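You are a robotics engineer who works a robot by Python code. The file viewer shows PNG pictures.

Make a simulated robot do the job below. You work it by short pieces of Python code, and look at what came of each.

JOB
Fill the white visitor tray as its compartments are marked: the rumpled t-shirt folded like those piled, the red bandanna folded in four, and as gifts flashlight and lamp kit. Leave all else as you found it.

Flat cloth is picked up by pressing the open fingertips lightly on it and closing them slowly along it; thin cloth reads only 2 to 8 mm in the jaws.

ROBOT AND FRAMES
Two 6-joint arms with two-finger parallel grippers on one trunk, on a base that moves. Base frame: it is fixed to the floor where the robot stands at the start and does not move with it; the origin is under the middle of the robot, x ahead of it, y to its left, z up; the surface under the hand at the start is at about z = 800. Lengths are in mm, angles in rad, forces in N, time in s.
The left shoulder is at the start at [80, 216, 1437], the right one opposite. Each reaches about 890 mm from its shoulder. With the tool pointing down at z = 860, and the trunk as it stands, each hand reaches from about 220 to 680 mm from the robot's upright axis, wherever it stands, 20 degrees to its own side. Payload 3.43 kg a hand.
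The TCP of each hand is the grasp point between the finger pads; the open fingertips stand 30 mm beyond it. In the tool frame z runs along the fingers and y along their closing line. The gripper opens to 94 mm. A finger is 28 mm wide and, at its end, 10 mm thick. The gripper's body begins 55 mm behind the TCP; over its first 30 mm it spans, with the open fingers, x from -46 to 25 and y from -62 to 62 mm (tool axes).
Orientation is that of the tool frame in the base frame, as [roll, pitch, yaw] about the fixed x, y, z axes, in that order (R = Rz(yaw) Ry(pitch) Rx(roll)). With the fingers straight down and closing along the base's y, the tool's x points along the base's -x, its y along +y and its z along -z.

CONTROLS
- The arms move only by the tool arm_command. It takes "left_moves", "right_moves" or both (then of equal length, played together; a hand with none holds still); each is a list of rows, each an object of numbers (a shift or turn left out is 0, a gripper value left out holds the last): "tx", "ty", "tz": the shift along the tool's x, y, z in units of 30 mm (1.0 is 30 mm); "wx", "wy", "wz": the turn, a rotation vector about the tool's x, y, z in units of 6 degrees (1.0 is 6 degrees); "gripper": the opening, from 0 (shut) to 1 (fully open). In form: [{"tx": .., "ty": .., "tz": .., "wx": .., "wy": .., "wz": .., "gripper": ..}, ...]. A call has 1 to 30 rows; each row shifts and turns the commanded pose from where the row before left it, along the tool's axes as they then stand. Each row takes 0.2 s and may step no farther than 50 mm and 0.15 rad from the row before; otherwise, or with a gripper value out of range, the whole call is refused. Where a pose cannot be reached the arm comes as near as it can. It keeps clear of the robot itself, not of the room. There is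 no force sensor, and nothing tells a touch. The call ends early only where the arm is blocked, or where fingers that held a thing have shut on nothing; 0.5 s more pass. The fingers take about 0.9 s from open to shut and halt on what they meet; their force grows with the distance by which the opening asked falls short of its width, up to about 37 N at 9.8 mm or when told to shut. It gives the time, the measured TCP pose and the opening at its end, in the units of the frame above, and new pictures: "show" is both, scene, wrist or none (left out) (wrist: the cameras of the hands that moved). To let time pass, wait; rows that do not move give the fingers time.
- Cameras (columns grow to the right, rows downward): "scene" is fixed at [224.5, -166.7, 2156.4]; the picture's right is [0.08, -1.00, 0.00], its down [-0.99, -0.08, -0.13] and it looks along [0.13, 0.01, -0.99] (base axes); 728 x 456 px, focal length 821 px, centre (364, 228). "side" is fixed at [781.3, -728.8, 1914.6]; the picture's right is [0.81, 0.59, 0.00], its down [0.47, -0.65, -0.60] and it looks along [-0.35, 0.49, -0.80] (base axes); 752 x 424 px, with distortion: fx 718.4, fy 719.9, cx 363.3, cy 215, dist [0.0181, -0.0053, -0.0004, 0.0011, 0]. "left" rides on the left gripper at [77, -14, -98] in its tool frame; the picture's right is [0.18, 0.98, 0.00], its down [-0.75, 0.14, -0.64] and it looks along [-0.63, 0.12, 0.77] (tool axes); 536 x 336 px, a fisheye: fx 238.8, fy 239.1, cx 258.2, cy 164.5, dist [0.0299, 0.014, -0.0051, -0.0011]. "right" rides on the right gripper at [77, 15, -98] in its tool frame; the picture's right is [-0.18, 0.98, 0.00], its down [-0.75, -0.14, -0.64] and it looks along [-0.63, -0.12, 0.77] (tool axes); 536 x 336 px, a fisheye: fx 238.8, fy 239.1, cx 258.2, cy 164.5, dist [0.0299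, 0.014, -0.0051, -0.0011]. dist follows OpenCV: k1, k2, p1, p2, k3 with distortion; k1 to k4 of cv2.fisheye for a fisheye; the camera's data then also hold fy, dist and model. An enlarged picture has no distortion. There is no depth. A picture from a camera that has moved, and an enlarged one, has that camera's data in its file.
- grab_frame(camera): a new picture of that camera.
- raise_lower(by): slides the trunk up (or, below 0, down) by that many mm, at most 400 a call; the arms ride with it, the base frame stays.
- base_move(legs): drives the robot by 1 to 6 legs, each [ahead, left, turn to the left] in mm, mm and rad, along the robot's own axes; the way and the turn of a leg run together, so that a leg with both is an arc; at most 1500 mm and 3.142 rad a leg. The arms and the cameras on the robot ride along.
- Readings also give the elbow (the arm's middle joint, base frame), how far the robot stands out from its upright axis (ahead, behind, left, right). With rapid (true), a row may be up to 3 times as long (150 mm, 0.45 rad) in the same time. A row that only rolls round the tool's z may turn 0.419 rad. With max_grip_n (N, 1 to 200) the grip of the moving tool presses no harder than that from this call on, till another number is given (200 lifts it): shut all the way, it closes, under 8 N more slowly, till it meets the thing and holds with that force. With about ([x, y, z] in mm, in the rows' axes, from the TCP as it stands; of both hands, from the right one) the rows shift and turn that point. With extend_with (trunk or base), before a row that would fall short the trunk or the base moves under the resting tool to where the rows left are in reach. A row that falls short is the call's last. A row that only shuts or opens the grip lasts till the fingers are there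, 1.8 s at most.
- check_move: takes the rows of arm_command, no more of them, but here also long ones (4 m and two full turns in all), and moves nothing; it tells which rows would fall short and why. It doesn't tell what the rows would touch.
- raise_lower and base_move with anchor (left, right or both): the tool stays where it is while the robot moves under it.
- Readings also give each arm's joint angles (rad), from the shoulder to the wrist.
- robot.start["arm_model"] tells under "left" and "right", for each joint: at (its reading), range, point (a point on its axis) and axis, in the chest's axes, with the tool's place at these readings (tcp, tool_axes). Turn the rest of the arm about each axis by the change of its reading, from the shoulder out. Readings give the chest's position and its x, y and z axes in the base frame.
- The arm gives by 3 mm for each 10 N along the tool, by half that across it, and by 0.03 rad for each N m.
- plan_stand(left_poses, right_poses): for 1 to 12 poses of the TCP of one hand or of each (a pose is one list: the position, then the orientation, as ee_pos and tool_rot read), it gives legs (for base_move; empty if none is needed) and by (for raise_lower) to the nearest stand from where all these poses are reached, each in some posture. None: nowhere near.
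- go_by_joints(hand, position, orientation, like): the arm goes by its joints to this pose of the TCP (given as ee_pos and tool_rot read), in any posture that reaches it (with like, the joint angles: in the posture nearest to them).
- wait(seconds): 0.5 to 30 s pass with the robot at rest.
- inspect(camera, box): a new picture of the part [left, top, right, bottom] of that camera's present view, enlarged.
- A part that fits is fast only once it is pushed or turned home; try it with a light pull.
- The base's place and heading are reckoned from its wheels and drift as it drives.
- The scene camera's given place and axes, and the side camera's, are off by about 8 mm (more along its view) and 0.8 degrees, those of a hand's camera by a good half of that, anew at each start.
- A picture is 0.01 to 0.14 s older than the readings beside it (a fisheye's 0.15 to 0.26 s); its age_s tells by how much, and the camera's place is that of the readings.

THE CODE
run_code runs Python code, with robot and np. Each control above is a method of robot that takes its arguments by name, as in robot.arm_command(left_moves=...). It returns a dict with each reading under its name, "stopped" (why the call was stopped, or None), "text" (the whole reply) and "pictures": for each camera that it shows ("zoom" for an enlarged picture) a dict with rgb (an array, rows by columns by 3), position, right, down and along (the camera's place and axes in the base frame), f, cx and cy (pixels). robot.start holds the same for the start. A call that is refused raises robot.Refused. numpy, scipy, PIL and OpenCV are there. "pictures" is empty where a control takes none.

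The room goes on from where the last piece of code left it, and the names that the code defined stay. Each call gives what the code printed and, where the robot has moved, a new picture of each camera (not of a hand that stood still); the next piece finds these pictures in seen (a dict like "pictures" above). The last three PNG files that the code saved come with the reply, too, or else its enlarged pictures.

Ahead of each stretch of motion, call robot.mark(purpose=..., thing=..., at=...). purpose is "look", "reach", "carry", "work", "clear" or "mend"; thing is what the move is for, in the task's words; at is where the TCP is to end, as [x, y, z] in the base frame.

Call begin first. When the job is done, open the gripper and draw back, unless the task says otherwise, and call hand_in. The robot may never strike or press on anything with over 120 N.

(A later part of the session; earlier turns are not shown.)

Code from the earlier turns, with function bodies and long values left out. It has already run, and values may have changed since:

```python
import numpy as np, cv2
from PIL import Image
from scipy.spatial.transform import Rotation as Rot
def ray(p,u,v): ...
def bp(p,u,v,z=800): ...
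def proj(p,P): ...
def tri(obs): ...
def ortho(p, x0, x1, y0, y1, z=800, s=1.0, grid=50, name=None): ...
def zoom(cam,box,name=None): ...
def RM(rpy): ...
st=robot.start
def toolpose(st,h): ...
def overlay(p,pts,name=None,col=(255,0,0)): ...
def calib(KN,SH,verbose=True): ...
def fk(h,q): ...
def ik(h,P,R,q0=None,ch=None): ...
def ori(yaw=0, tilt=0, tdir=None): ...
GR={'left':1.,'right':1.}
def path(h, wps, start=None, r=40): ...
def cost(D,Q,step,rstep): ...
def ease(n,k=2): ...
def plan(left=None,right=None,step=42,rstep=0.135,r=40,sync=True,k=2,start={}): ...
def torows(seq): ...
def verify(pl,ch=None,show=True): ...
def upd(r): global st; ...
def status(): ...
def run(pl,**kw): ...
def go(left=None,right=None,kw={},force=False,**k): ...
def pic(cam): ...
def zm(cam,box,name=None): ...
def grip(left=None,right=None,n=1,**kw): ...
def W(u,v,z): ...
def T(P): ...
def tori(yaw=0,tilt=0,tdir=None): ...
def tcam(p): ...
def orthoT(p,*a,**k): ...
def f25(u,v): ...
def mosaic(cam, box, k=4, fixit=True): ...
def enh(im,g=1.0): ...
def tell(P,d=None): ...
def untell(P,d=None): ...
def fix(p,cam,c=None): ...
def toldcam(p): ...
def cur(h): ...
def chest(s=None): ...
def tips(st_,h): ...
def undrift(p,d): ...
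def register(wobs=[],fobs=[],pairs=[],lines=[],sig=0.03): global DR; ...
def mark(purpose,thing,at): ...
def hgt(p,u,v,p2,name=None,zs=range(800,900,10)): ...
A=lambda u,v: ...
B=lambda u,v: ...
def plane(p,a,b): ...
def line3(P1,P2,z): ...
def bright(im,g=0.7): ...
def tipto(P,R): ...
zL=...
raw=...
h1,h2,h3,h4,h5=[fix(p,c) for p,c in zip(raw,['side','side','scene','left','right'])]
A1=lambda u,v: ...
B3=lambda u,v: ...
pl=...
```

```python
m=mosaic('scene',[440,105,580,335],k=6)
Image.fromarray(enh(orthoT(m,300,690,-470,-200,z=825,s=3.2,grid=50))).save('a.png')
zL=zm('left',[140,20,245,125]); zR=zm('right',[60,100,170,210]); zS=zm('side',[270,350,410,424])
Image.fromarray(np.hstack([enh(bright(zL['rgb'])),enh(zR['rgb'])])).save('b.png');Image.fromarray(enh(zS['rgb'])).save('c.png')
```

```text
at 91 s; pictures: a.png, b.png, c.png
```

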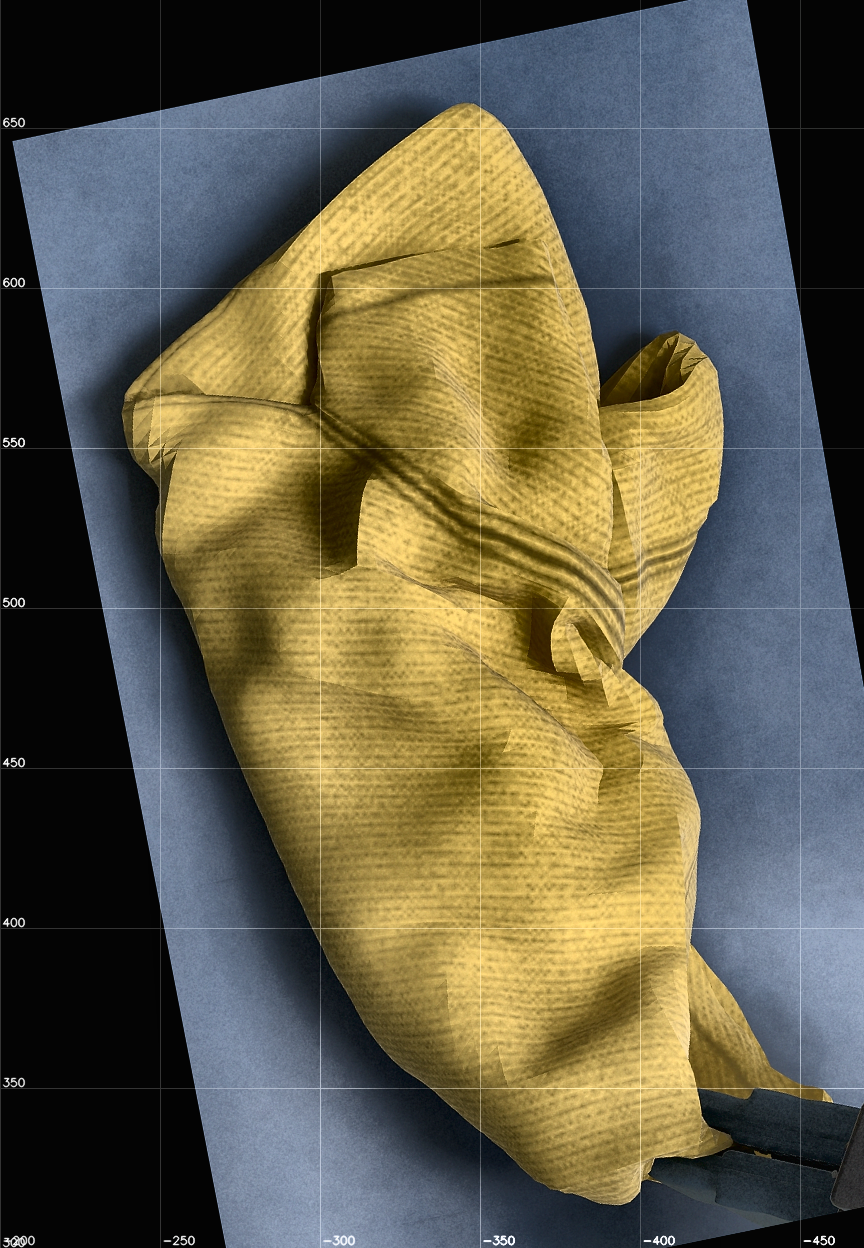

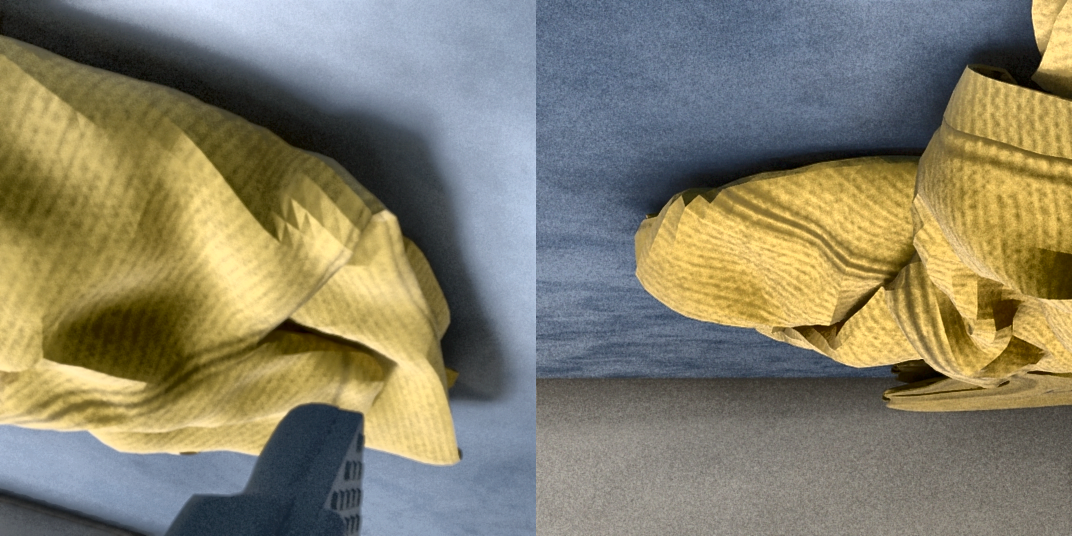

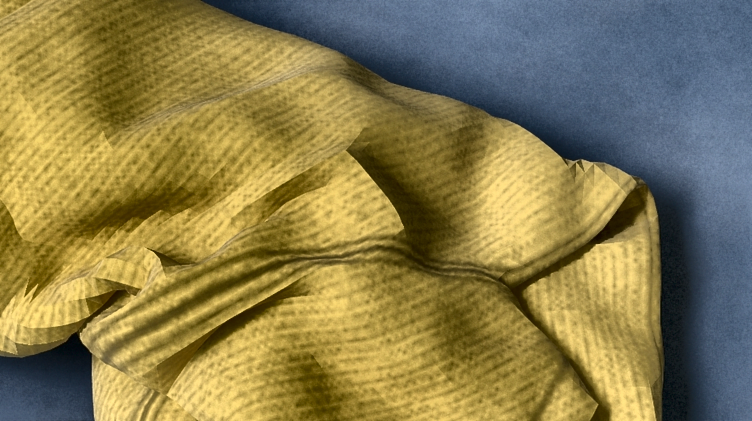

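```python
def so(p,u,v,z=825): return (p,*proj(p,W(u,v,z)))
for n,o in dict(edge=[(zR,199,190),so(m,523,-420)],mid=[(zR,300,260),so(m,513,-404)],inner=[(zR,372,275),so(m,508,-393)],tip=[(zR,103,240),so(m,583,-416)],arm2=[(zR,400,360),so(m,510,-380)]).items():
    X,e=tri(o); print(n,T(X).round(1),np.round(e,1))
z11=zm('right',[85,130,145,190]); Image.fromarray(cv2.resize(enh(z11['rgb']),None,fx=1.6,fy=1.6,interpolation=cv2.INTER_CUBIC)).save('a.png')
z12=zm('right',[130,60,270,190]); Image.fromarray(cv2.resize(enh(z12['rgb']),None,fx=1.6,fy=1.6,interpolation=cv2.INTER_CUBIC)).save('b.png')
z13=zm('side',[180,320,300,424]); Image.fromarray(cv2.resize(enh(z13['rgb']),None,fx=1.6,fy=1.6,interpolation=cv2.INTER_CUBIC)).save('c.png')
```

```text
edge [ 524.4 -420.5  812.1] [2.5 2.5]
mid [ 510.2 -400.6  833.5] [2. 2.]
inner [ 502.4 -386.5  838.9] [4.6 4.6]
tip [ 586.1 -418.3  812.4] [0.3 0.3]
arm2 [ 502.3 -373.2  864.2] [0.2 0.2]
at 91 s; pictures: a.png, b.png, c.png
```

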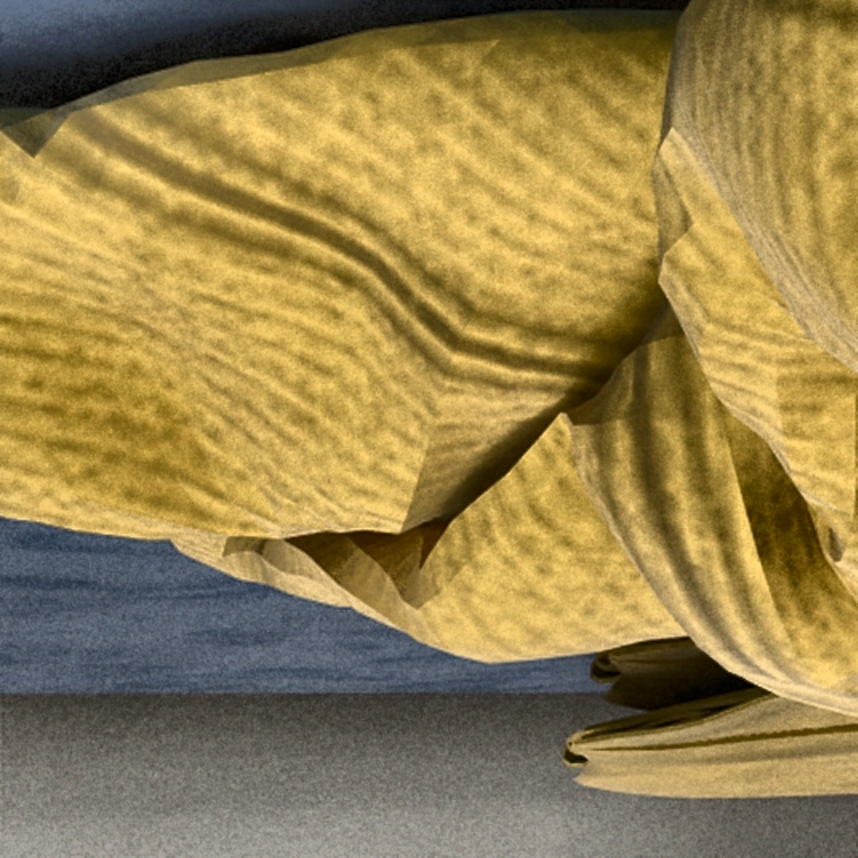

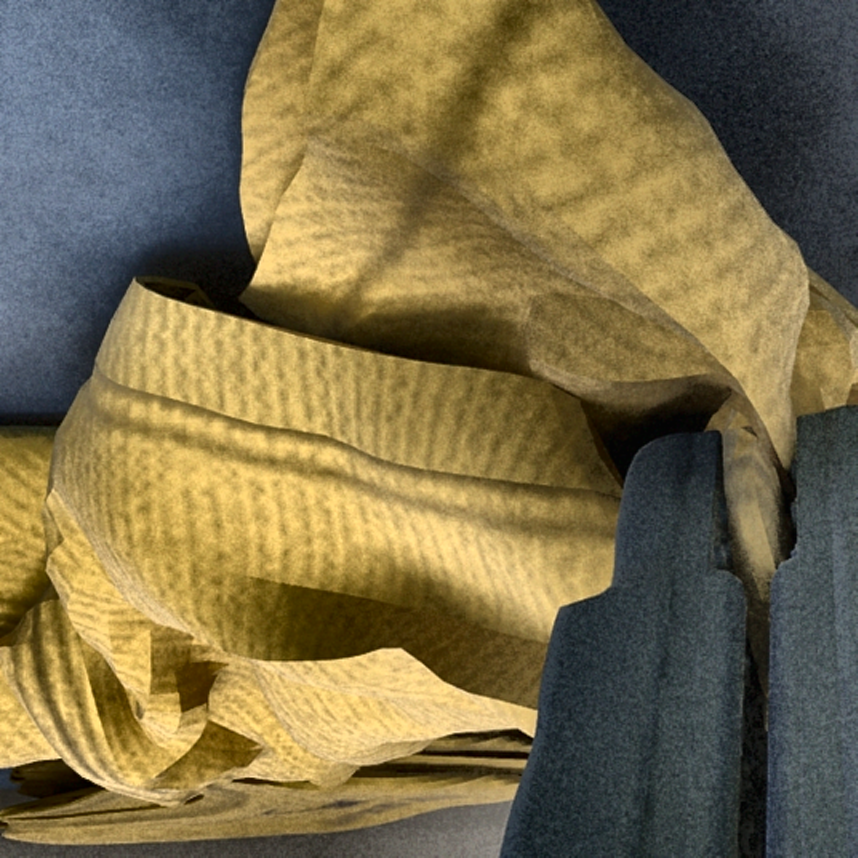

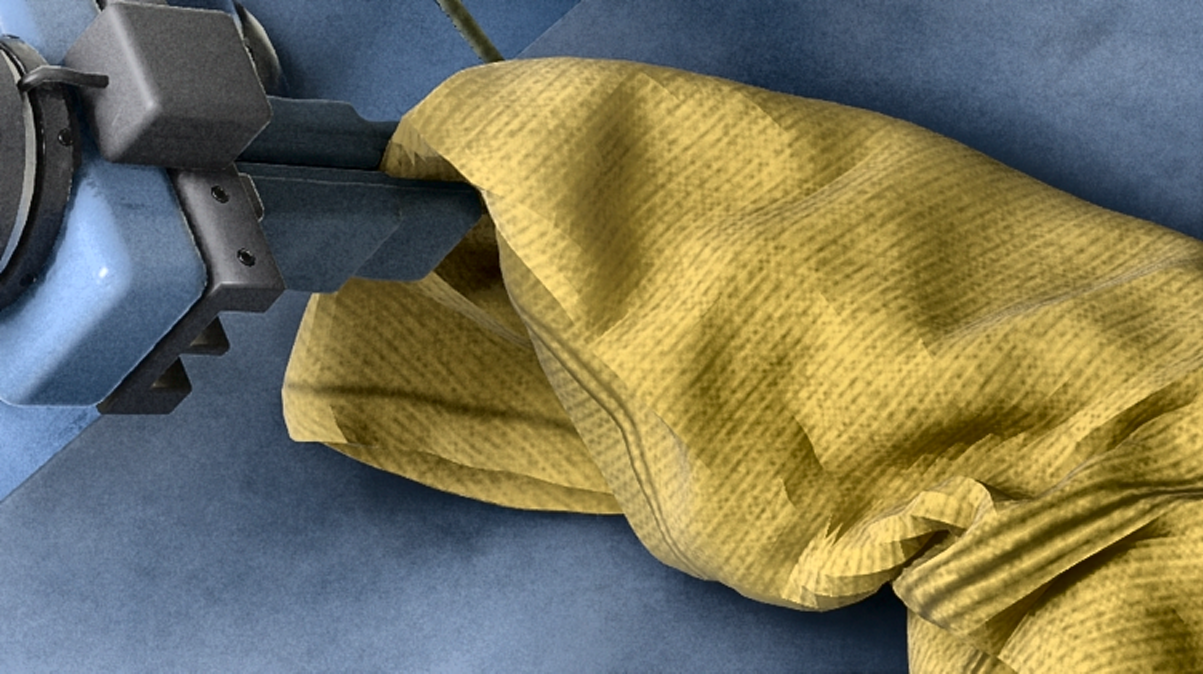

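```python
Rg=tori(-31); G=W(514.5,-409.5,833)
mark('reach','t-shirt shoulder',G)
go(left=[(W(535,-300,950),tori(-40,10),0.42),(G+[0,0,75],Rg,0.42)],step=44)
zR=zm('left',[160,0,360,200]); 
Image.fromarray(cv2.resize(overlay(zR,[G+Rg@np.array([x,s*20,30]) for x in(-14,14) for s in(-1,1)]),None,fx=1.5,fy=1.5)).save('a.png')
z11=zm('right',[60,110,190,230]); Image.fromarray(overlay(z11,[G+Rg@np.array([x,s*20,30]) for x in(-14,14) for s in(-1,1)]+tips(st,'left'))).save('b.png')
```

```text
left at [ 461.21241739 -471.73375138  908.5       ] err [ 1.7 -1.4  0.5] rot err 0.009 w 39.6
at 94 s; pictures: scene, left, side, a.png, b.png
```

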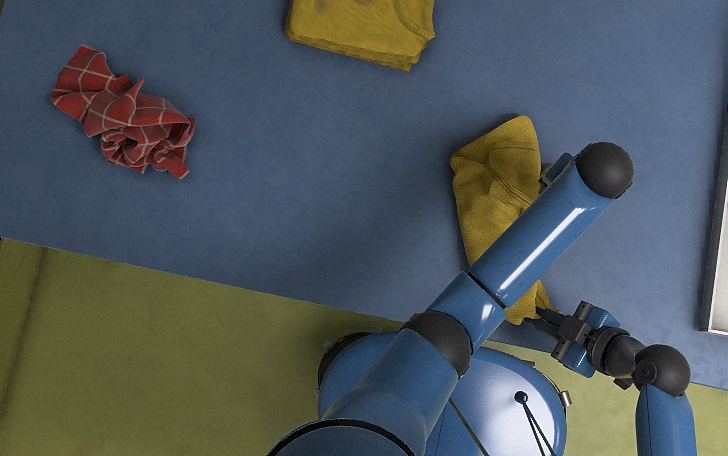

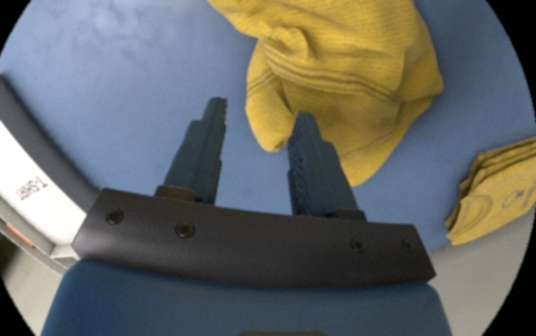

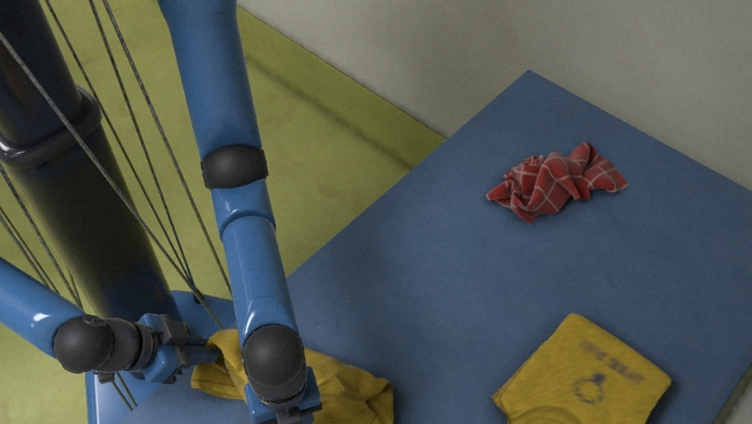

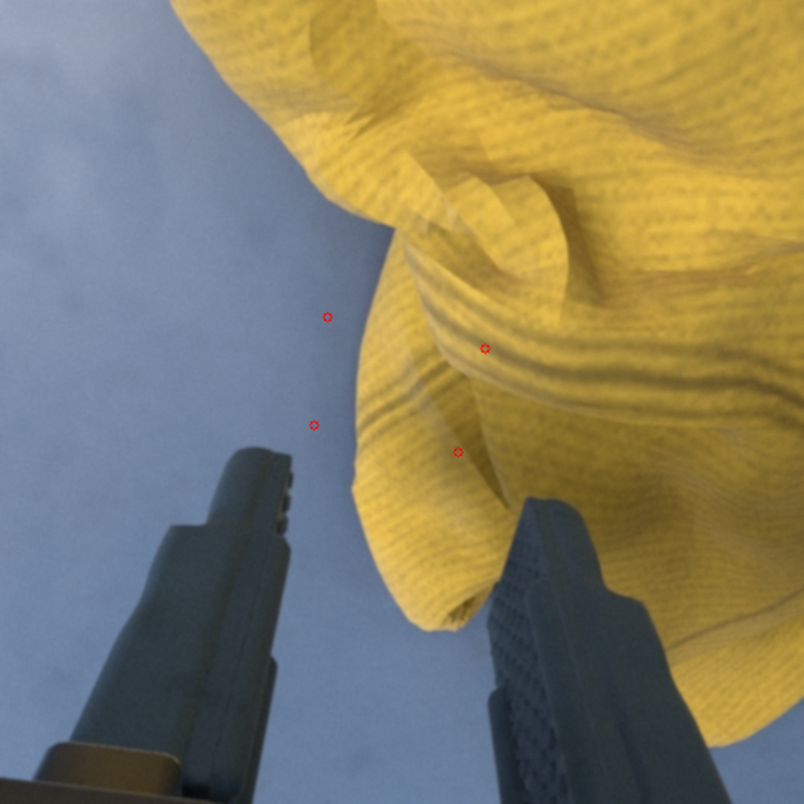

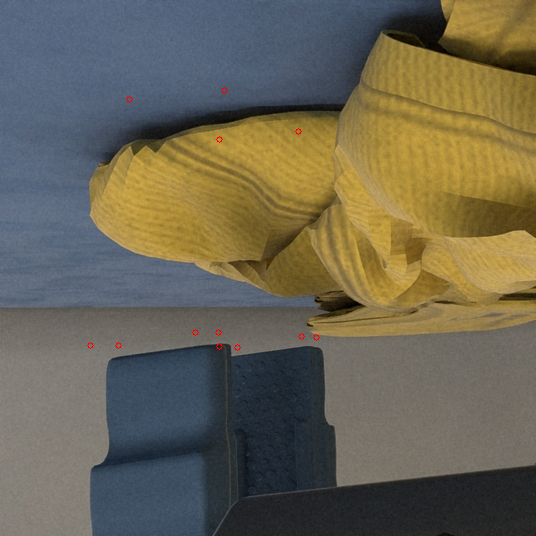

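```python
Rg=tori(-31,18,59); G=tipto(W(521,-409.5,808.5),Rg)
pl=plan(left=[(G-Rg[:,2]*45,Rg,0.46),(G,Rg,0.46)],step=24,r=15)
if verify(pl): run(pl)
zR=zm('left',[160,0,360,200],'a.png')
def pinch(hands,n=5,to=0.0,dz=0.0):
    # close slowly over n ordinary rows, then hold
    rows={}
    for h in hands:
        g=np.linspace(GR[h],to,n+1)[1:]; rows[h+'_moves']=[{'tz':dz/30/n+(1e-3 if i%2 else -1e-3),'gripper':float(x)} for i,x in enumerate(g)]+[{'tz':1e-3,'gripper':float(to)},{'tz':-1e-3,'gripper':float(to)}]; GR[h]=to
    r=robot.arm_command(**rows); upd(r); print('pinch',r['stopped'],r['time'],r['left_gripper_width'],r['right_gripper_width'],T(cur('left')[0]).round(1),T(cur('right')[0]).round(1))
pinch(['left'])
zR=zm('left',[160,0,360,200],'b.png'); z11=zm('right',[60,110,190,230],'c.png')
```

```text
left rows 7 maxerr 0.0 bad [] qmin [-0.72  0.33  0.    1.01 -0.31 -1.7   0.05] qmax [-0.56  0.41  0.    1.37 -0.01 -1.47  0.22] dq 0.11 elbow end [ 217. -298. 1119.]
left at [ 460.16962365 -478.0987008   838.1       ] err [-0.1  0.4  1.1] rot err 0.011 w 42.6
pinch None 103.0 3.6 6.9 [ 515.8 -417.5  837.1] [ 324.  -419.6  885.2]
at 103 s; pictures: scene, left, side, a.png, b.png, c.png
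```

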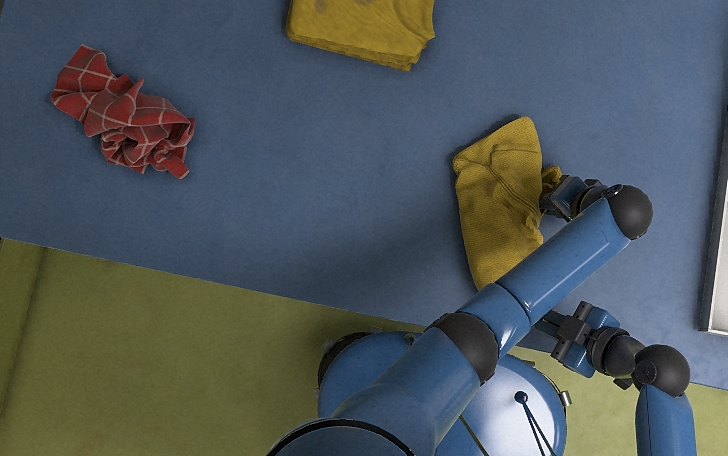

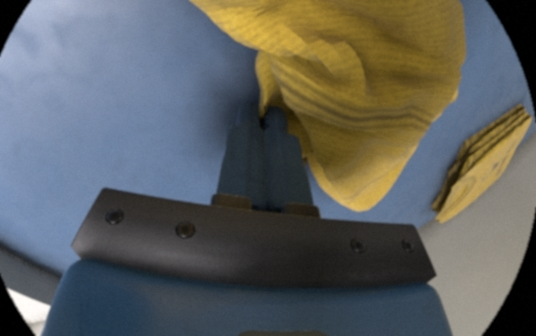

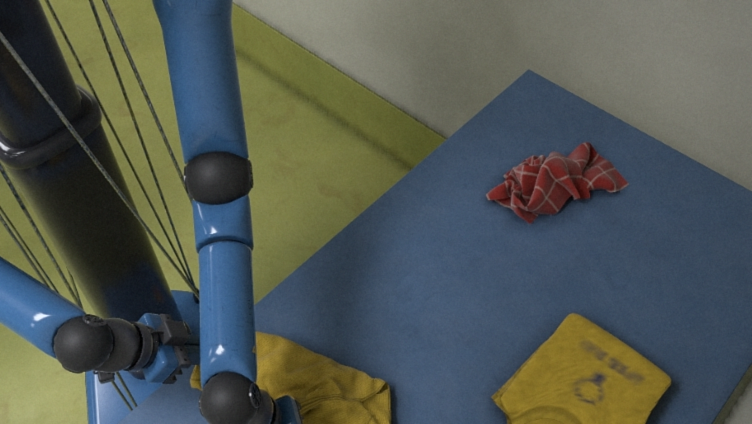

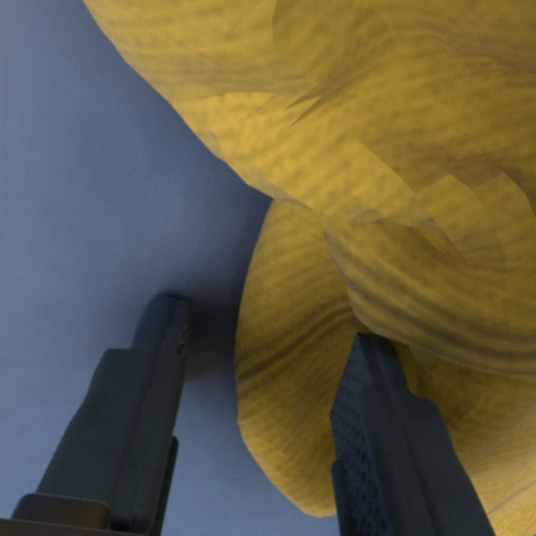

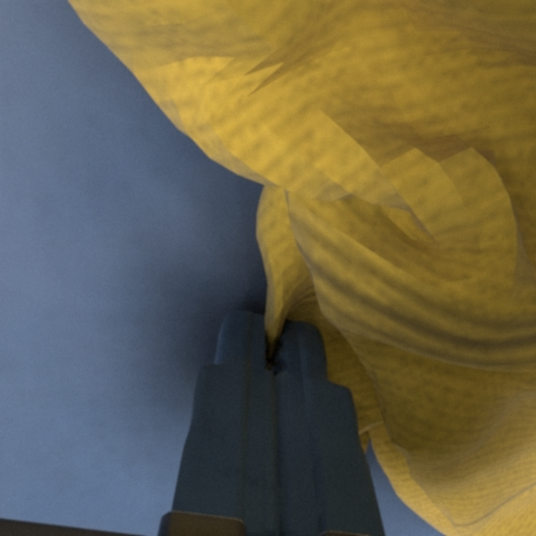

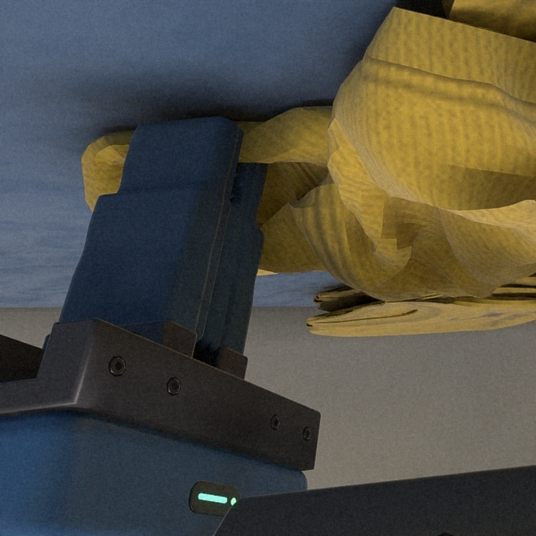

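```python
def segd(a,b,c,d):
    s=np.linspace(0,1,12)[:,None]; P=a+(b-a)*s; Q=c+(d-c)*s
    return np.linalg.norm(P[:,None]-Q[None],axis=2).min()
def caps(h,q,ch):
    c,A=ch; t,R,p=fk(h,q); f=lambda x:c+A@x
    t=f(t);R=A@R
    return [(f(p[1]),f(p[3]),55),(f(p[3]),f(p[5]),45),(f(p[5]),t-R[:,2]*110,48),(t-R[:,2]*80-R[:,1]*40,t-R[:,2]*80+R[:,1]*40,34),(t-R[:,2]*50,t+R[:,2]*15,20),(t+R@[30,0,-125],t+R@[77,0,-100],22)]
def clearance(pl,ch=None):
    ch=ch if ch is not None else chest(); q={h:np.array(st[h+'_joint angles']) for h in('left','right')}; out=[];low=[]
    n=len(next(iter(pl.values())))
    for i in range(n):
        C={}
        for h in q:
            if h in pl: q[h],e=ik(h,pl[h][i][0],pl[h][i][1],q[h],ch)
            C[h]=caps(h,q[h],ch)
        out.append(min(segd(a,b,c,d)-r1-r2 for a,b,r1 in C['left'] for c,d,r2 in C['right']))
        low.append(min(min(a[2],b[2])-r for h in C for k,(a,b,r) in enumerate(C[h]) if k!=4))
    print('arm gap',np.round(out).astype(int).tolist(),'lowest body z %.0f'%min(low)); return min(out)
def gp(u,v,z,R,g=None,d=22): return (W(u,v,z)-R[:,2]*d,R,g)   # waypoint by the grip point near the fingertips
def gpt(h,d=22):
    t,R=cur(h); return T(t+R[:,2]*d)
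def gsep(pl,d=22): print('sep',[int(np.linalg.norm(a[0]+a[1][:,2]*d-b[0]-b[1][:,2]*d)) for a,b in zip(pl['left'],pl['right'])])
print(gpt('left'),gpt('right'))
L1=[gp(565,-385,985,tori(-22,20,-40)),gp(630,-250,1185,tori(-8,52,-62)),gp(650,-80,1300,tori(0,74,-72))]
R1=[gp(370,-390,1015,tori(70,50)),gp(435,-280,1200,tori(72,68)),gp(458,-140,1315,tori(72,80))]
pl=plan(L1,R1,step=44); verify(pl); clearance(pl); gsep(pl)
s1={h:pl[h][-1][:2] for h in pl}
L2=[gp(665,-190,1225,tori(0,68,-68)),gp(672,-370,1090,tori(0,58,-60))]
R2=[gp(466,-225,1240,tori(74,74)),gp(468,-392,1105,tori(78,62))]
pl2=plan(L2,R2,step=40,start=s1); verify(pl2); clearance(pl2); gsep(pl2)
ch2=(chest()[0]-[0,0,150],chest()[1]); s2={h:(pl2[h][-1][0]-[0,0,150],pl2[h][-1][1]) for h in pl}
L3=[gp(675,-520,870,tori(0,48,-52)),gp(675,-612,822,tori(0,42,-45))]
R3=[gp(469,-542,885,tori(80,50)),gp(469,-630,835,tori(80,40))]
pl3=plan(L3,R3,step=36,start=s2); verify(pl3,ch2); clearance(pl3,ch2); gsep(pl3)
print(robot.check_move(left_moves=torows(pl['left']),right_moves=torows(pl['right']))['text'])
```

```text
[ 519.23678139 -411.85160479  816.11928606] [ 328.99139514 -405.6456245   868.90951665]
left rows 17 maxerr 0.0 bad [] qmin [-0.69  0.25  0.    1.01 -0.3  -1.92  0.06] qmax [ 0.57  0.73  0.    1.97  1.49 -1.47  0.32] dq 0.2 elbow end [ 346.  -56. 1193.]
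right rows 17 maxerr 0.0 bad [] qmin [-0.71 -0.5   0.    1.98  0.59 -1.46 -1.21] qmax [-0.18  0.35  0.    2.4   0.8  -1.15 -0.32] dq 0.08 elbow end [ 169. -507. 1109.]
arm gap [66, 69, 76, 81, 83, 85, 88, 90, 93, 96, 100, 103, 110, 118, 123, 126, 122, 119] lowest body z 867
sep [197, 197, 197, 197, 197, 197, 197, 196, 196, 196, 197, 197, 198, 198, 199, 200, 201, 201]
left rows 11 maxerr 0.0 bad [] qmin [-0.09  0.34  0.    1.51  0.78 -1.92  0.2 ] qmax [ 0.57  0.73  0.    1.74  1.49 -1.34  0.32] dq 0.08 elbow end [ 252. -202. 1108.]
right rows 11 maxerr 0.0 bad [] qmin [-0.71 -0.02  0.    2.15  0.59 -1.68 -0.99] qmax [-0.01  0.35  0.    2.27  1.06 -1.26 -0.32] dq 0.09 elbow end [  64. -596. 1074.]
arm gap [119, 123, 128, 125, 118, 112, 108, 104, 100, 96, 93, 92] lowest body z 1019
sep [201, 201, 201, 201, 202, 202, 203, 203, 204, 205, 205, 205]
left rows 10 maxerr 0.0 bad [] qmin [-0.64  0.34  0.    0.91  0.1  -1.34  0.2 ] qmax [-0.09  0.67  0.    1.67  0.78 -0.85  0.63] dq 0.14 elbow end [ 277. -345. 1025.]
right rows 10 maxerr 11.7 bad [7, 8, 9, 10] qmin [-0.01 -0.02  0.    1.84  0.76 -2.01 -1.59] qmax [ 0.49  0.08  0.    2.15  1.06 -1.68 -0.99] dq 0.09 elbow end [  89. -631.  929.]
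arm gap [92, 91, 90, 87, 85, 83, 81, 76, 72, 70, 69] lowest body z 845
sep [205, 205, 206, 206, 206, 207, 207, 207, 207, 207, 207]
every row is in reach
at 103 s; pictures: scene, side
```

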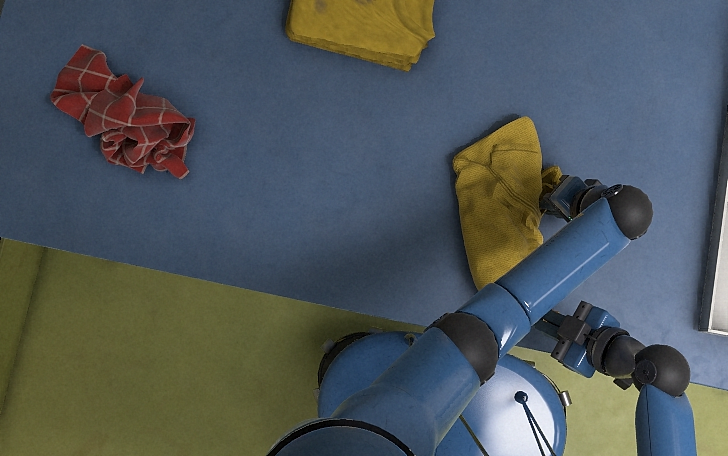

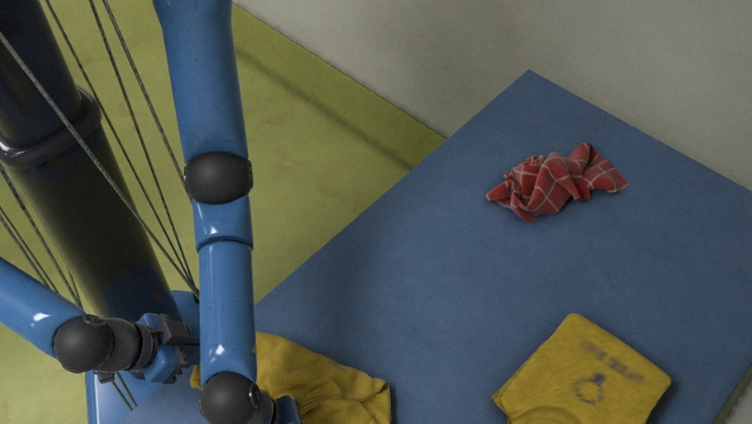

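```python
ch2=(chest()[0]-[0,0,140],chest()[1]); s2={h:(pl2[h][-1][0]-[0,0,140],pl2[h][-1][1]) for h in pl}
L3=[gp(675,-520,875,tori(0,48,-52)),gp(675,-612,825,tori(0,42,-45))]
R3=[gp(469,-542,890,tori(62,48)),gp(469,-630,840,tori(48,36))]
pl3=plan(L3,R3,step=36,start=s2); ok=verify(pl3,ch2)
if ok:
    mark('work','t-shirt',L1[-1][0])
    run(pl)
    raw=[robot.inspect(camera=c,box=b)['pictures']['zoom'] for c,b in [('side',[300,100,620,400])]]
    h1=fix(raw[0],'side'); Image.fromarray(cv2.resize(h1['rgb'],None,fx=2,fy=2,interpolation=cv2.INTER_CUBIC)).save('a.png')
```

```text
left rows 10 maxerr 0.0 bad [] qmin [-0.64  0.34  0.    0.88  0.11 -1.34  0.2 ] qmax [-0.09  0.67  0.    1.67  0.78 -0.83  0.62] dq 0.15 elbow end [ 278. -346. 1036.]
right rows 10 maxerr 0.0 bad [] qmin [-0.01 -0.1   0.    2.07  0.62 -1.79 -1.15] qmax [ 0.47 -0.02  0.    2.16  1.06 -1.68 -0.99] dq 0.08 elbow end [  37. -592.  933.]
left at [ 631.52491208 -140.67076016 1307.2       ] err [ 0.5 -1.2  1.1] rot err 0.008 w 3.3
right at [ 427.92411813 -213.08081957 1318.1       ] err [ 0.1  2.4 -0.7] rot err 0.004 w 6.9
at 107 s; pictures: scene, right, left, side, a.png
```

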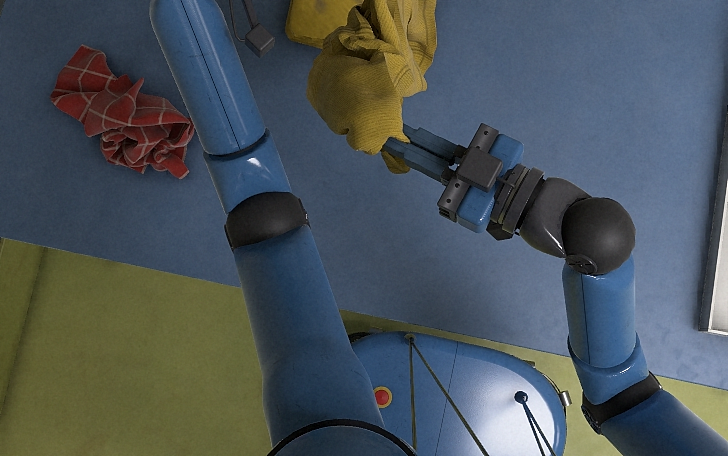

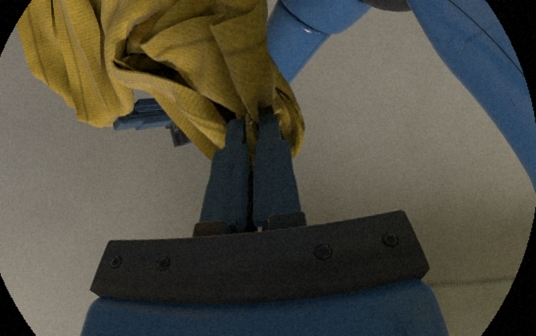

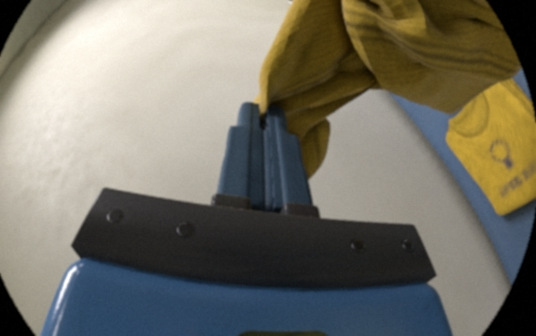

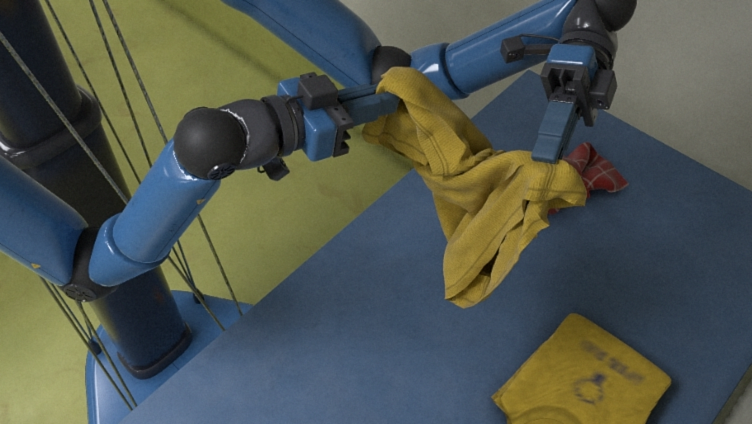

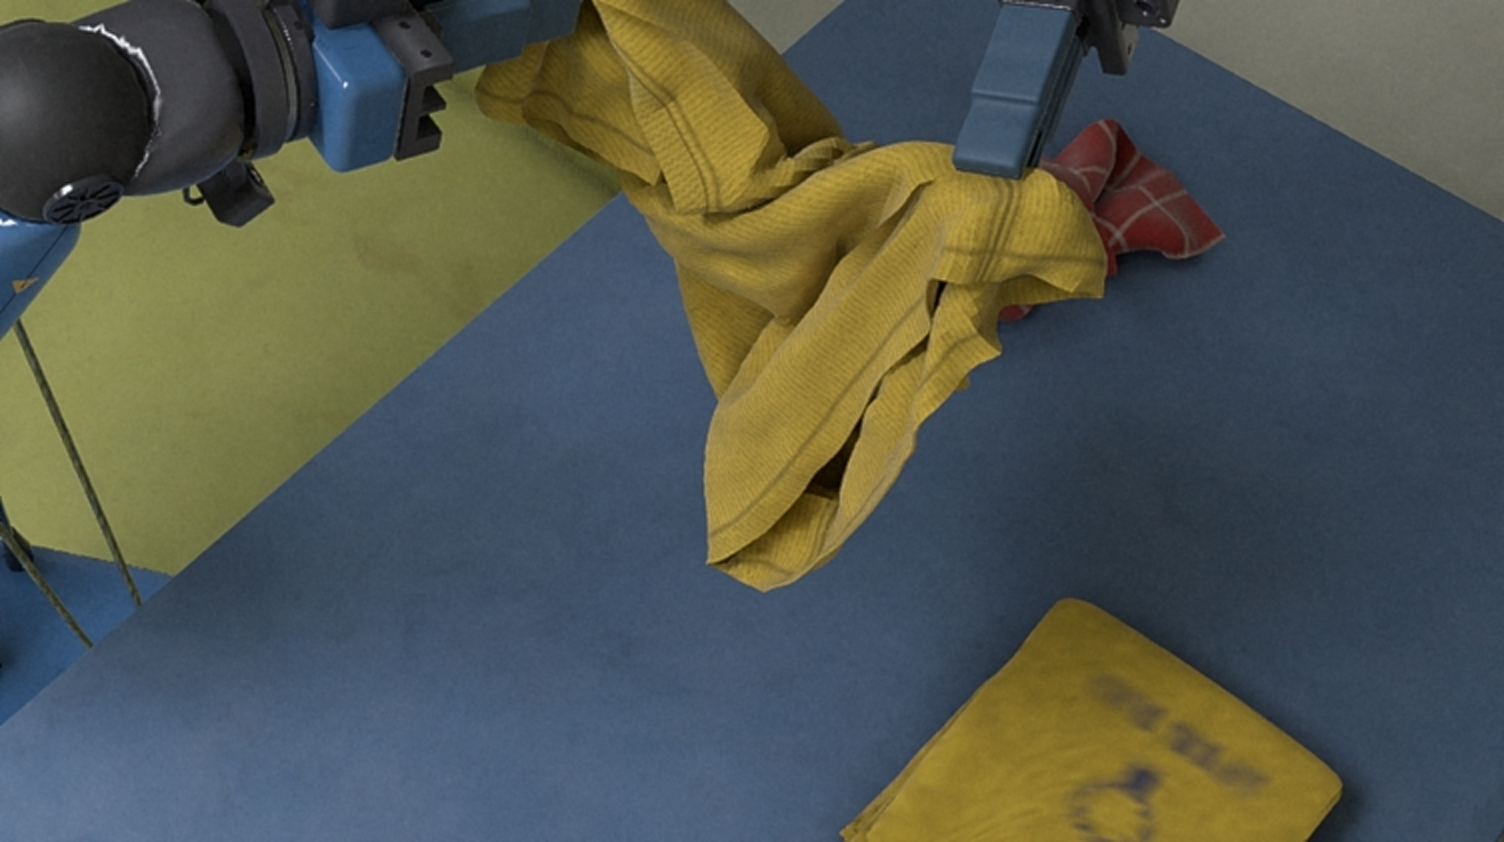

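```python
L1=[gp(620,-115,1295,tori(-40,73,-76)),gp(560,-170,1290,tori(-80,72))]
R1=[gp(480,-320,1310,tori(72,80)),gp(555,-480,1305,tori(72,80))]
pl=plan(L1,R1,step=40)
mark('work','t-shirt',R1[-1][0])
run(pl)
raw=[robot.inspect(camera=c,box=b)['pictures']['zoom'] for c,b in [('side',[130,120,520,424])]]
h1=fix(raw[0],'side'); Image.fromarray(cv2.resize(h1['rgb'],None,fx=2,fy=2,interpolation=cv2.INTER_CUBIC)).save('a.png')
```

```text
left at [ 533.47921839 -218.89896446 1296.3       ] err [ 0.  -1.4 -0.5] rot err 0.011 w 3.0
right at [ 481.80791646 -564.28387519 1309.6       ] err [0.1 0.7 0.8] rot err 0.003 w 6.9
at 110 s; pictures: scene, right, left, side, a.png
```

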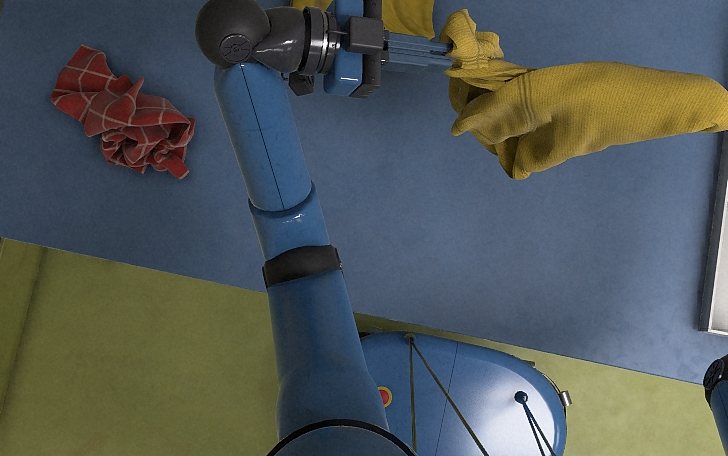

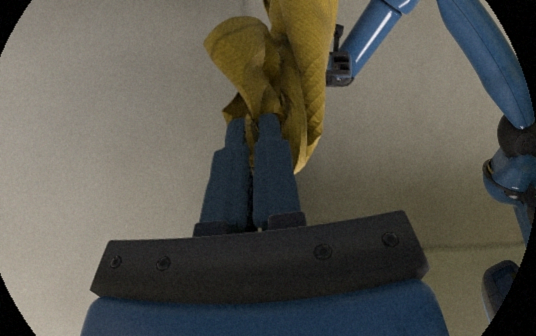

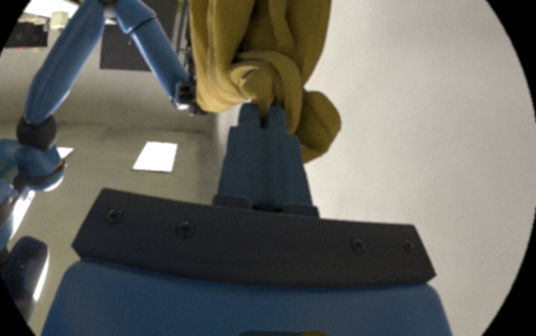

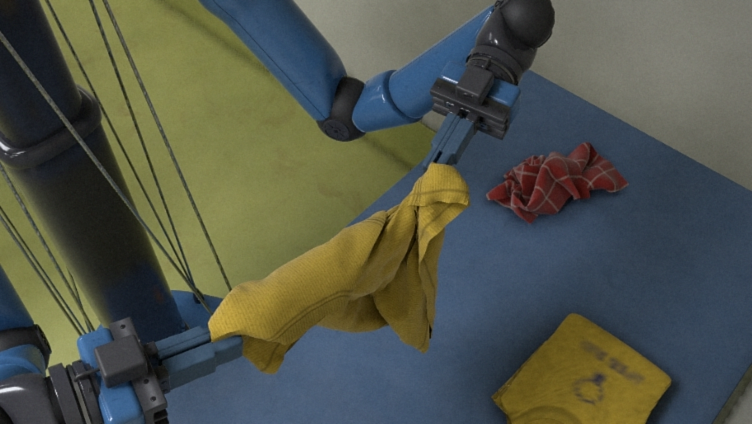

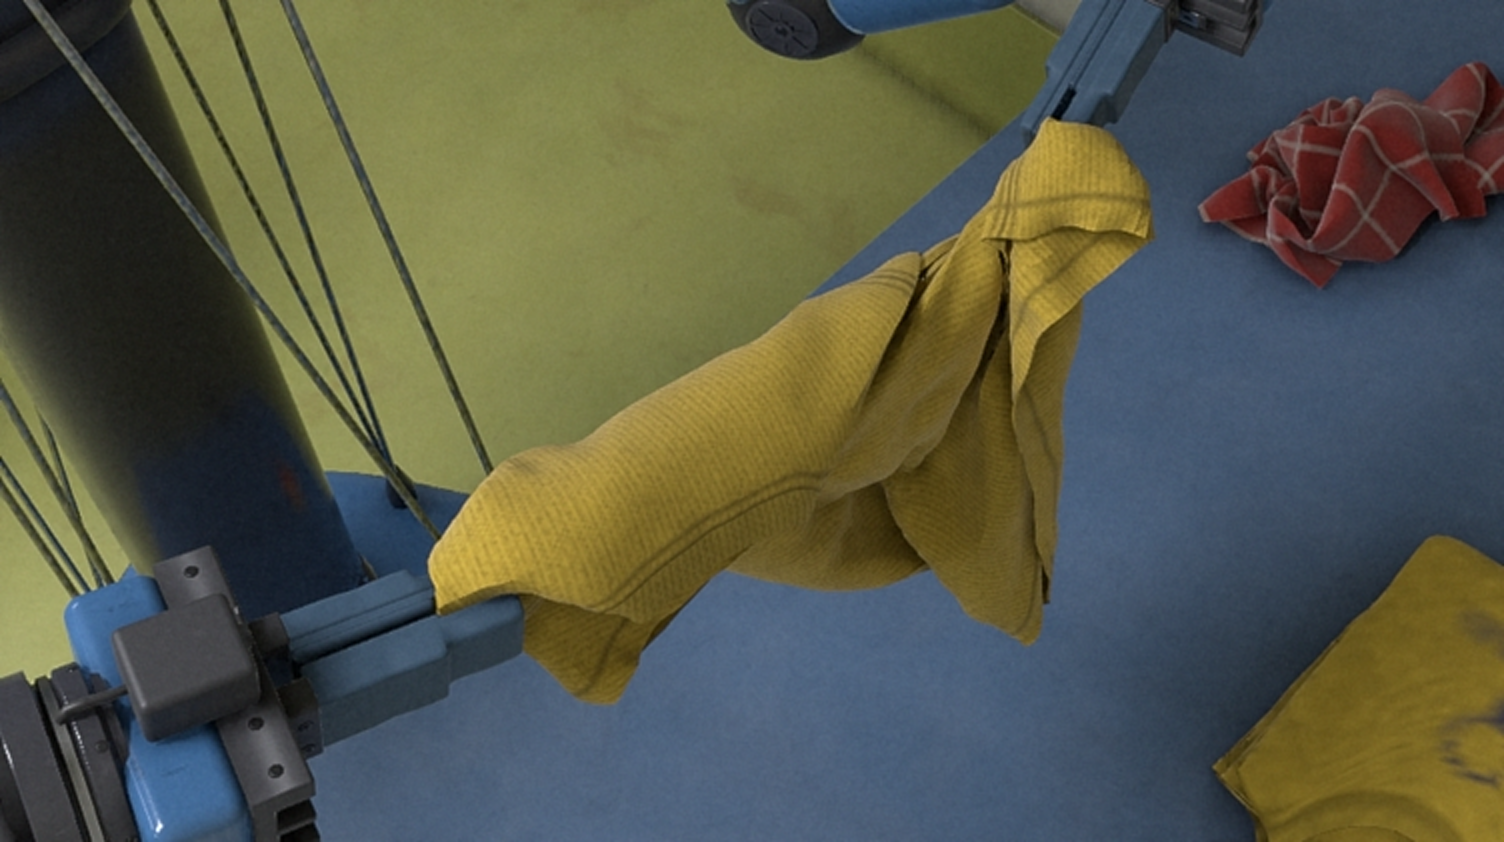

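```python
pl=plan([gp(600,-250,1110,tori(-80,55))],None,step=30)
rowsL=torows(pl['left']); n=len(rowsL)
rowsR=[dict(wz=float(-112/6*d),gripper=0.) for d in np.diff(ease(n)[0])]
mark('mend','t-shirt',pl['left'][-1][0])
r=robot.arm_command(left_moves=rowsL,right_moves=rowsR); upd(r); print(r['stopped'],n); 
raw=[robot.inspect(camera=c,box=b)['pictures']['zoom'] for c,b in [('side',[130,170,520,424])]]
h1=fix(raw[0],'side'); Image.fromarray(cv2.resize(h1['rgb'],None,fx=2,fy=2,interpolation=cv2.INTER_CUBIC)).save('a.png'); status()
```

```text
None 9
left [ 563.89107518 -303.31649207 1122.6       ] z [ 0.04 -0.82 -0.58] y [1.   0.05 0.  ] w 3.0 q [0.213, 0.363, 0.0, 1.74, 1.03, -1.874, -1.129]
right [ 482.60733783 -564.31429674 1309.5       ] z [ 0.42  0.89 -0.17] y [ 0.27 -0.31 -0.91] w 6.3 q [0.257, 0.387, 0.0, 2.103, 1.436, -1.689, -2.613]
t 112.7 base [-19.4, -371.8, -0.115] chest [-19.7, -368.3, 1436.9]
at 113 s; pictures: scene, right, left, side, a.png
```

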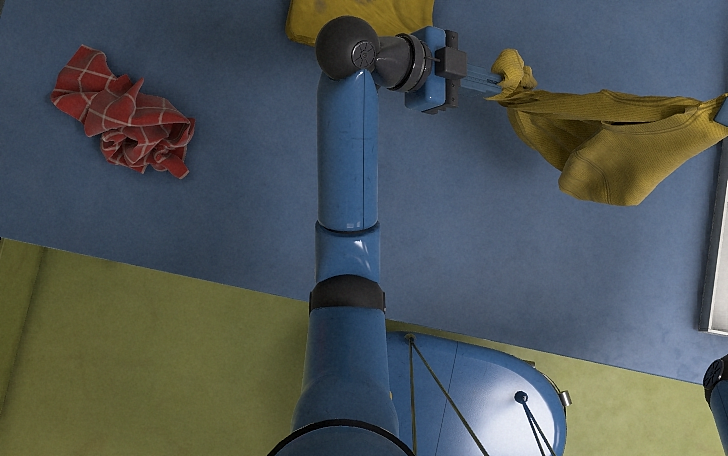

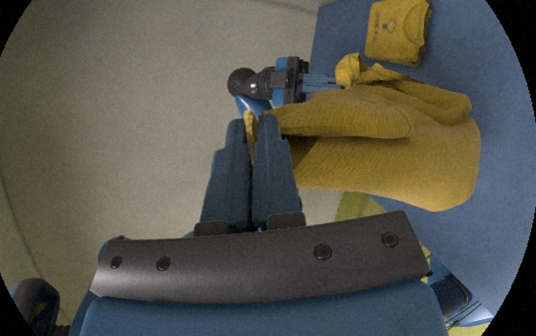

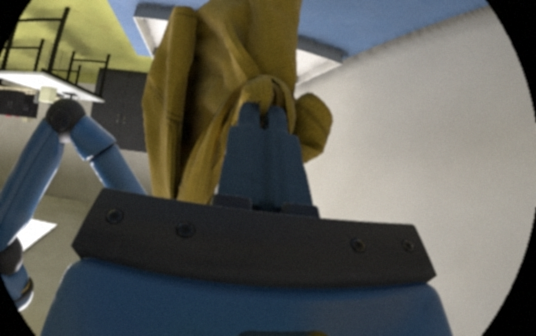

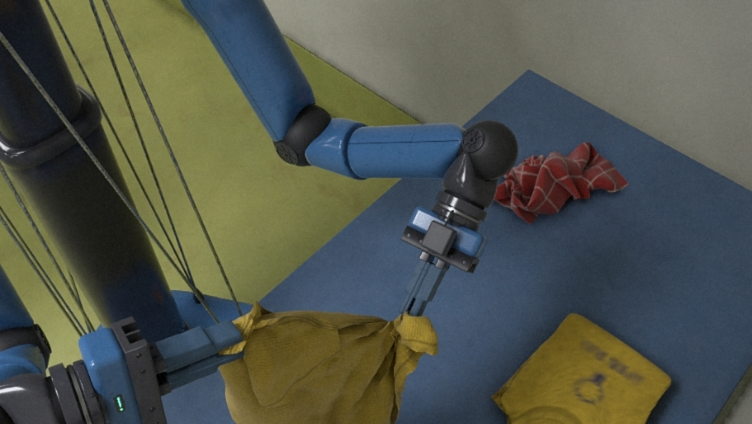

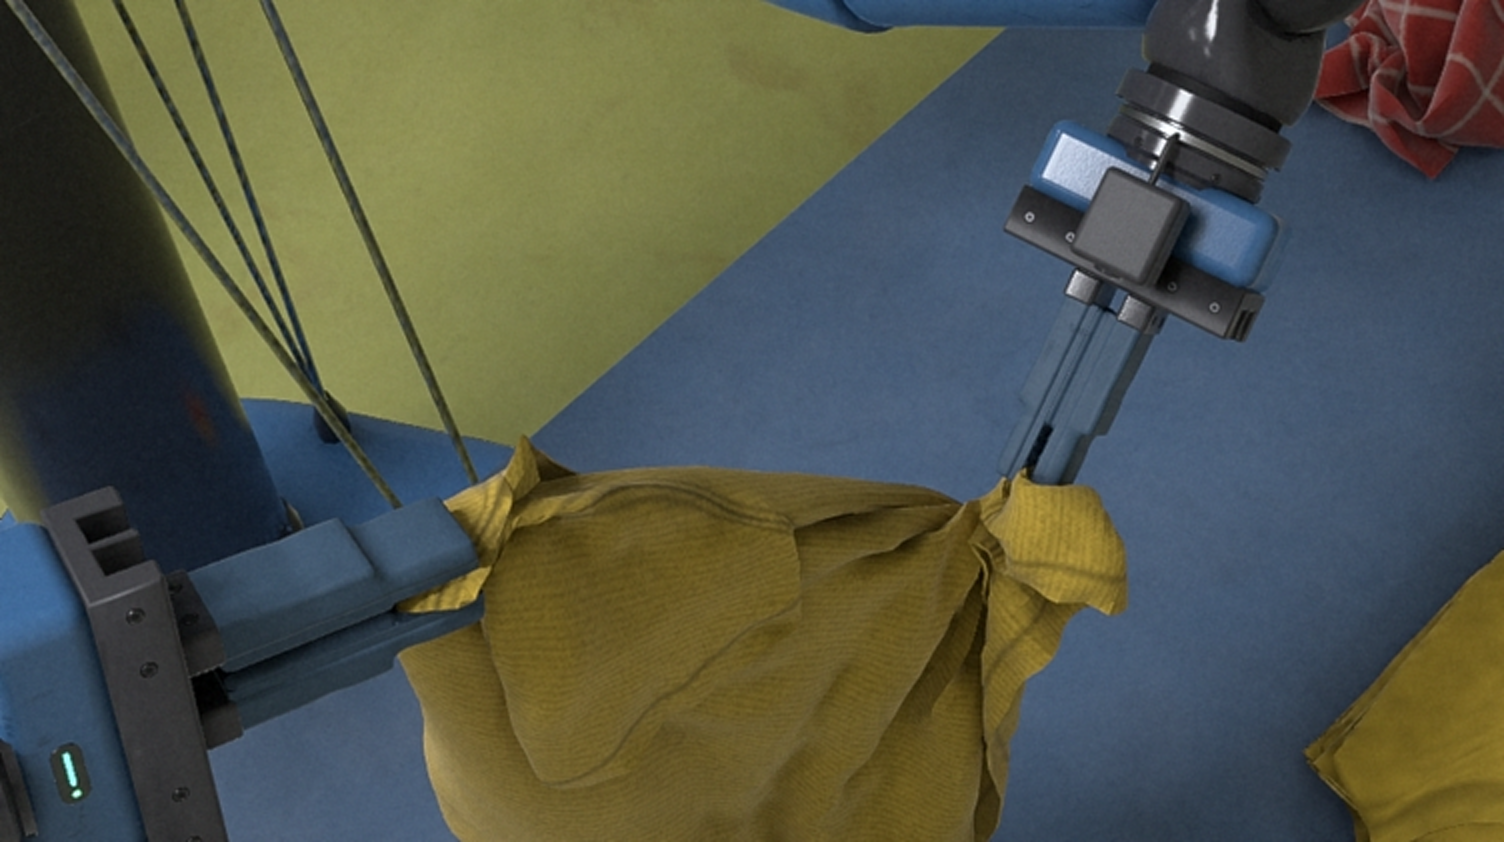

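```python
def rolled(R,a): return R@Rot.from_euler('z',a,degrees=True).as_matrix()
L1=[gp(700,-252,1215,tori(-68,66)),gp(815,-255,1270,tori(-50,74))]
R1=[gp(690,-560,1290,rolled(tori(60,76),-112)),gp(815,-578,1265,rolled(tori(48,74),-112))]
pl=plan(L1,R1,step=44)
s1={h:pl[h][-1][:2] for h in pl}
L2=[gp(700,-255,1150,tori(-58,62)),gp(500,-255,950,tori(-68,44)),gp(335,-255,825,tori(-72,30))]
R2=[gp(700,-580,1150,rolled(tori(48,62),-108)),gp(500,-580,955,rolled(tori(46,42),-104)),gp(335,-580,840,rolled(tori(44,24),-100))]
pl2=plan(L2,R2,step=38,start=s1)
if verify(pl) and verify(pl2):
    mark('work','t-shirt',L2[-1][0])
    if run(pl): run(pl2)
```

```text
left rows 9 maxerr 0.0 bad [] qmin [ 0.14  0.36  0.    1.4   1.   -1.88 -1.13] qmax [ 0.21  0.74  0.    1.74  1.11 -1.27 -0.83] dq 0.12 elbow end [ 371. -168. 1194.]
right rows 9 maxerr 0.0 bad [] qmin [ 0.25  0.39  0.    1.27  1.09 -1.69 -2.91] qmax [ 0.31  0.8   0.    2.1   1.44 -1.32 -2.61] dq 0.13 elbow end [ 298. -702. 1210.]
left rows 19 maxerr 0.0 bad [] qmin [ 0.05 -0.47  0.    1.4   0.52 -1.59 -1.38] qmax [ 0.17  0.74  0.    1.94  1.   -1.27 -0.83] dq 0.08 elbow end [ -30. -152. 1097.]
right rows 19 maxerr 0.0 bad [] qmin [ 0.25 -0.51  0.    1.27  0.39 -1.56 -2.94] qmax [ 0.34  0.8   0.    2.04  1.09 -1.32 -2.78] dq 0.1 elbow end [ -91. -524. 1102.]
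left at [ 766.3703248 -336.6402595 1276.2      ] err [0.9 0.1 0.1] rot err 0.006 w 3.0
right at [ 720.64736344 -688.75623586 1271.9       ] err [-0.1  0.   0.8] rot err 0.005 w 6.3
left at [ 307.41539923 -284.65000755  851.5       ] err [ 8.8 -0.7  7.4] rot err 0.019 w 2.6
right at [ 278.34570687 -627.79276645  877.7       ] err [25.3 -5.2 17.6] rot err 0.056 w 6.6
at 120 s; pictures: scene, right, left, side
```

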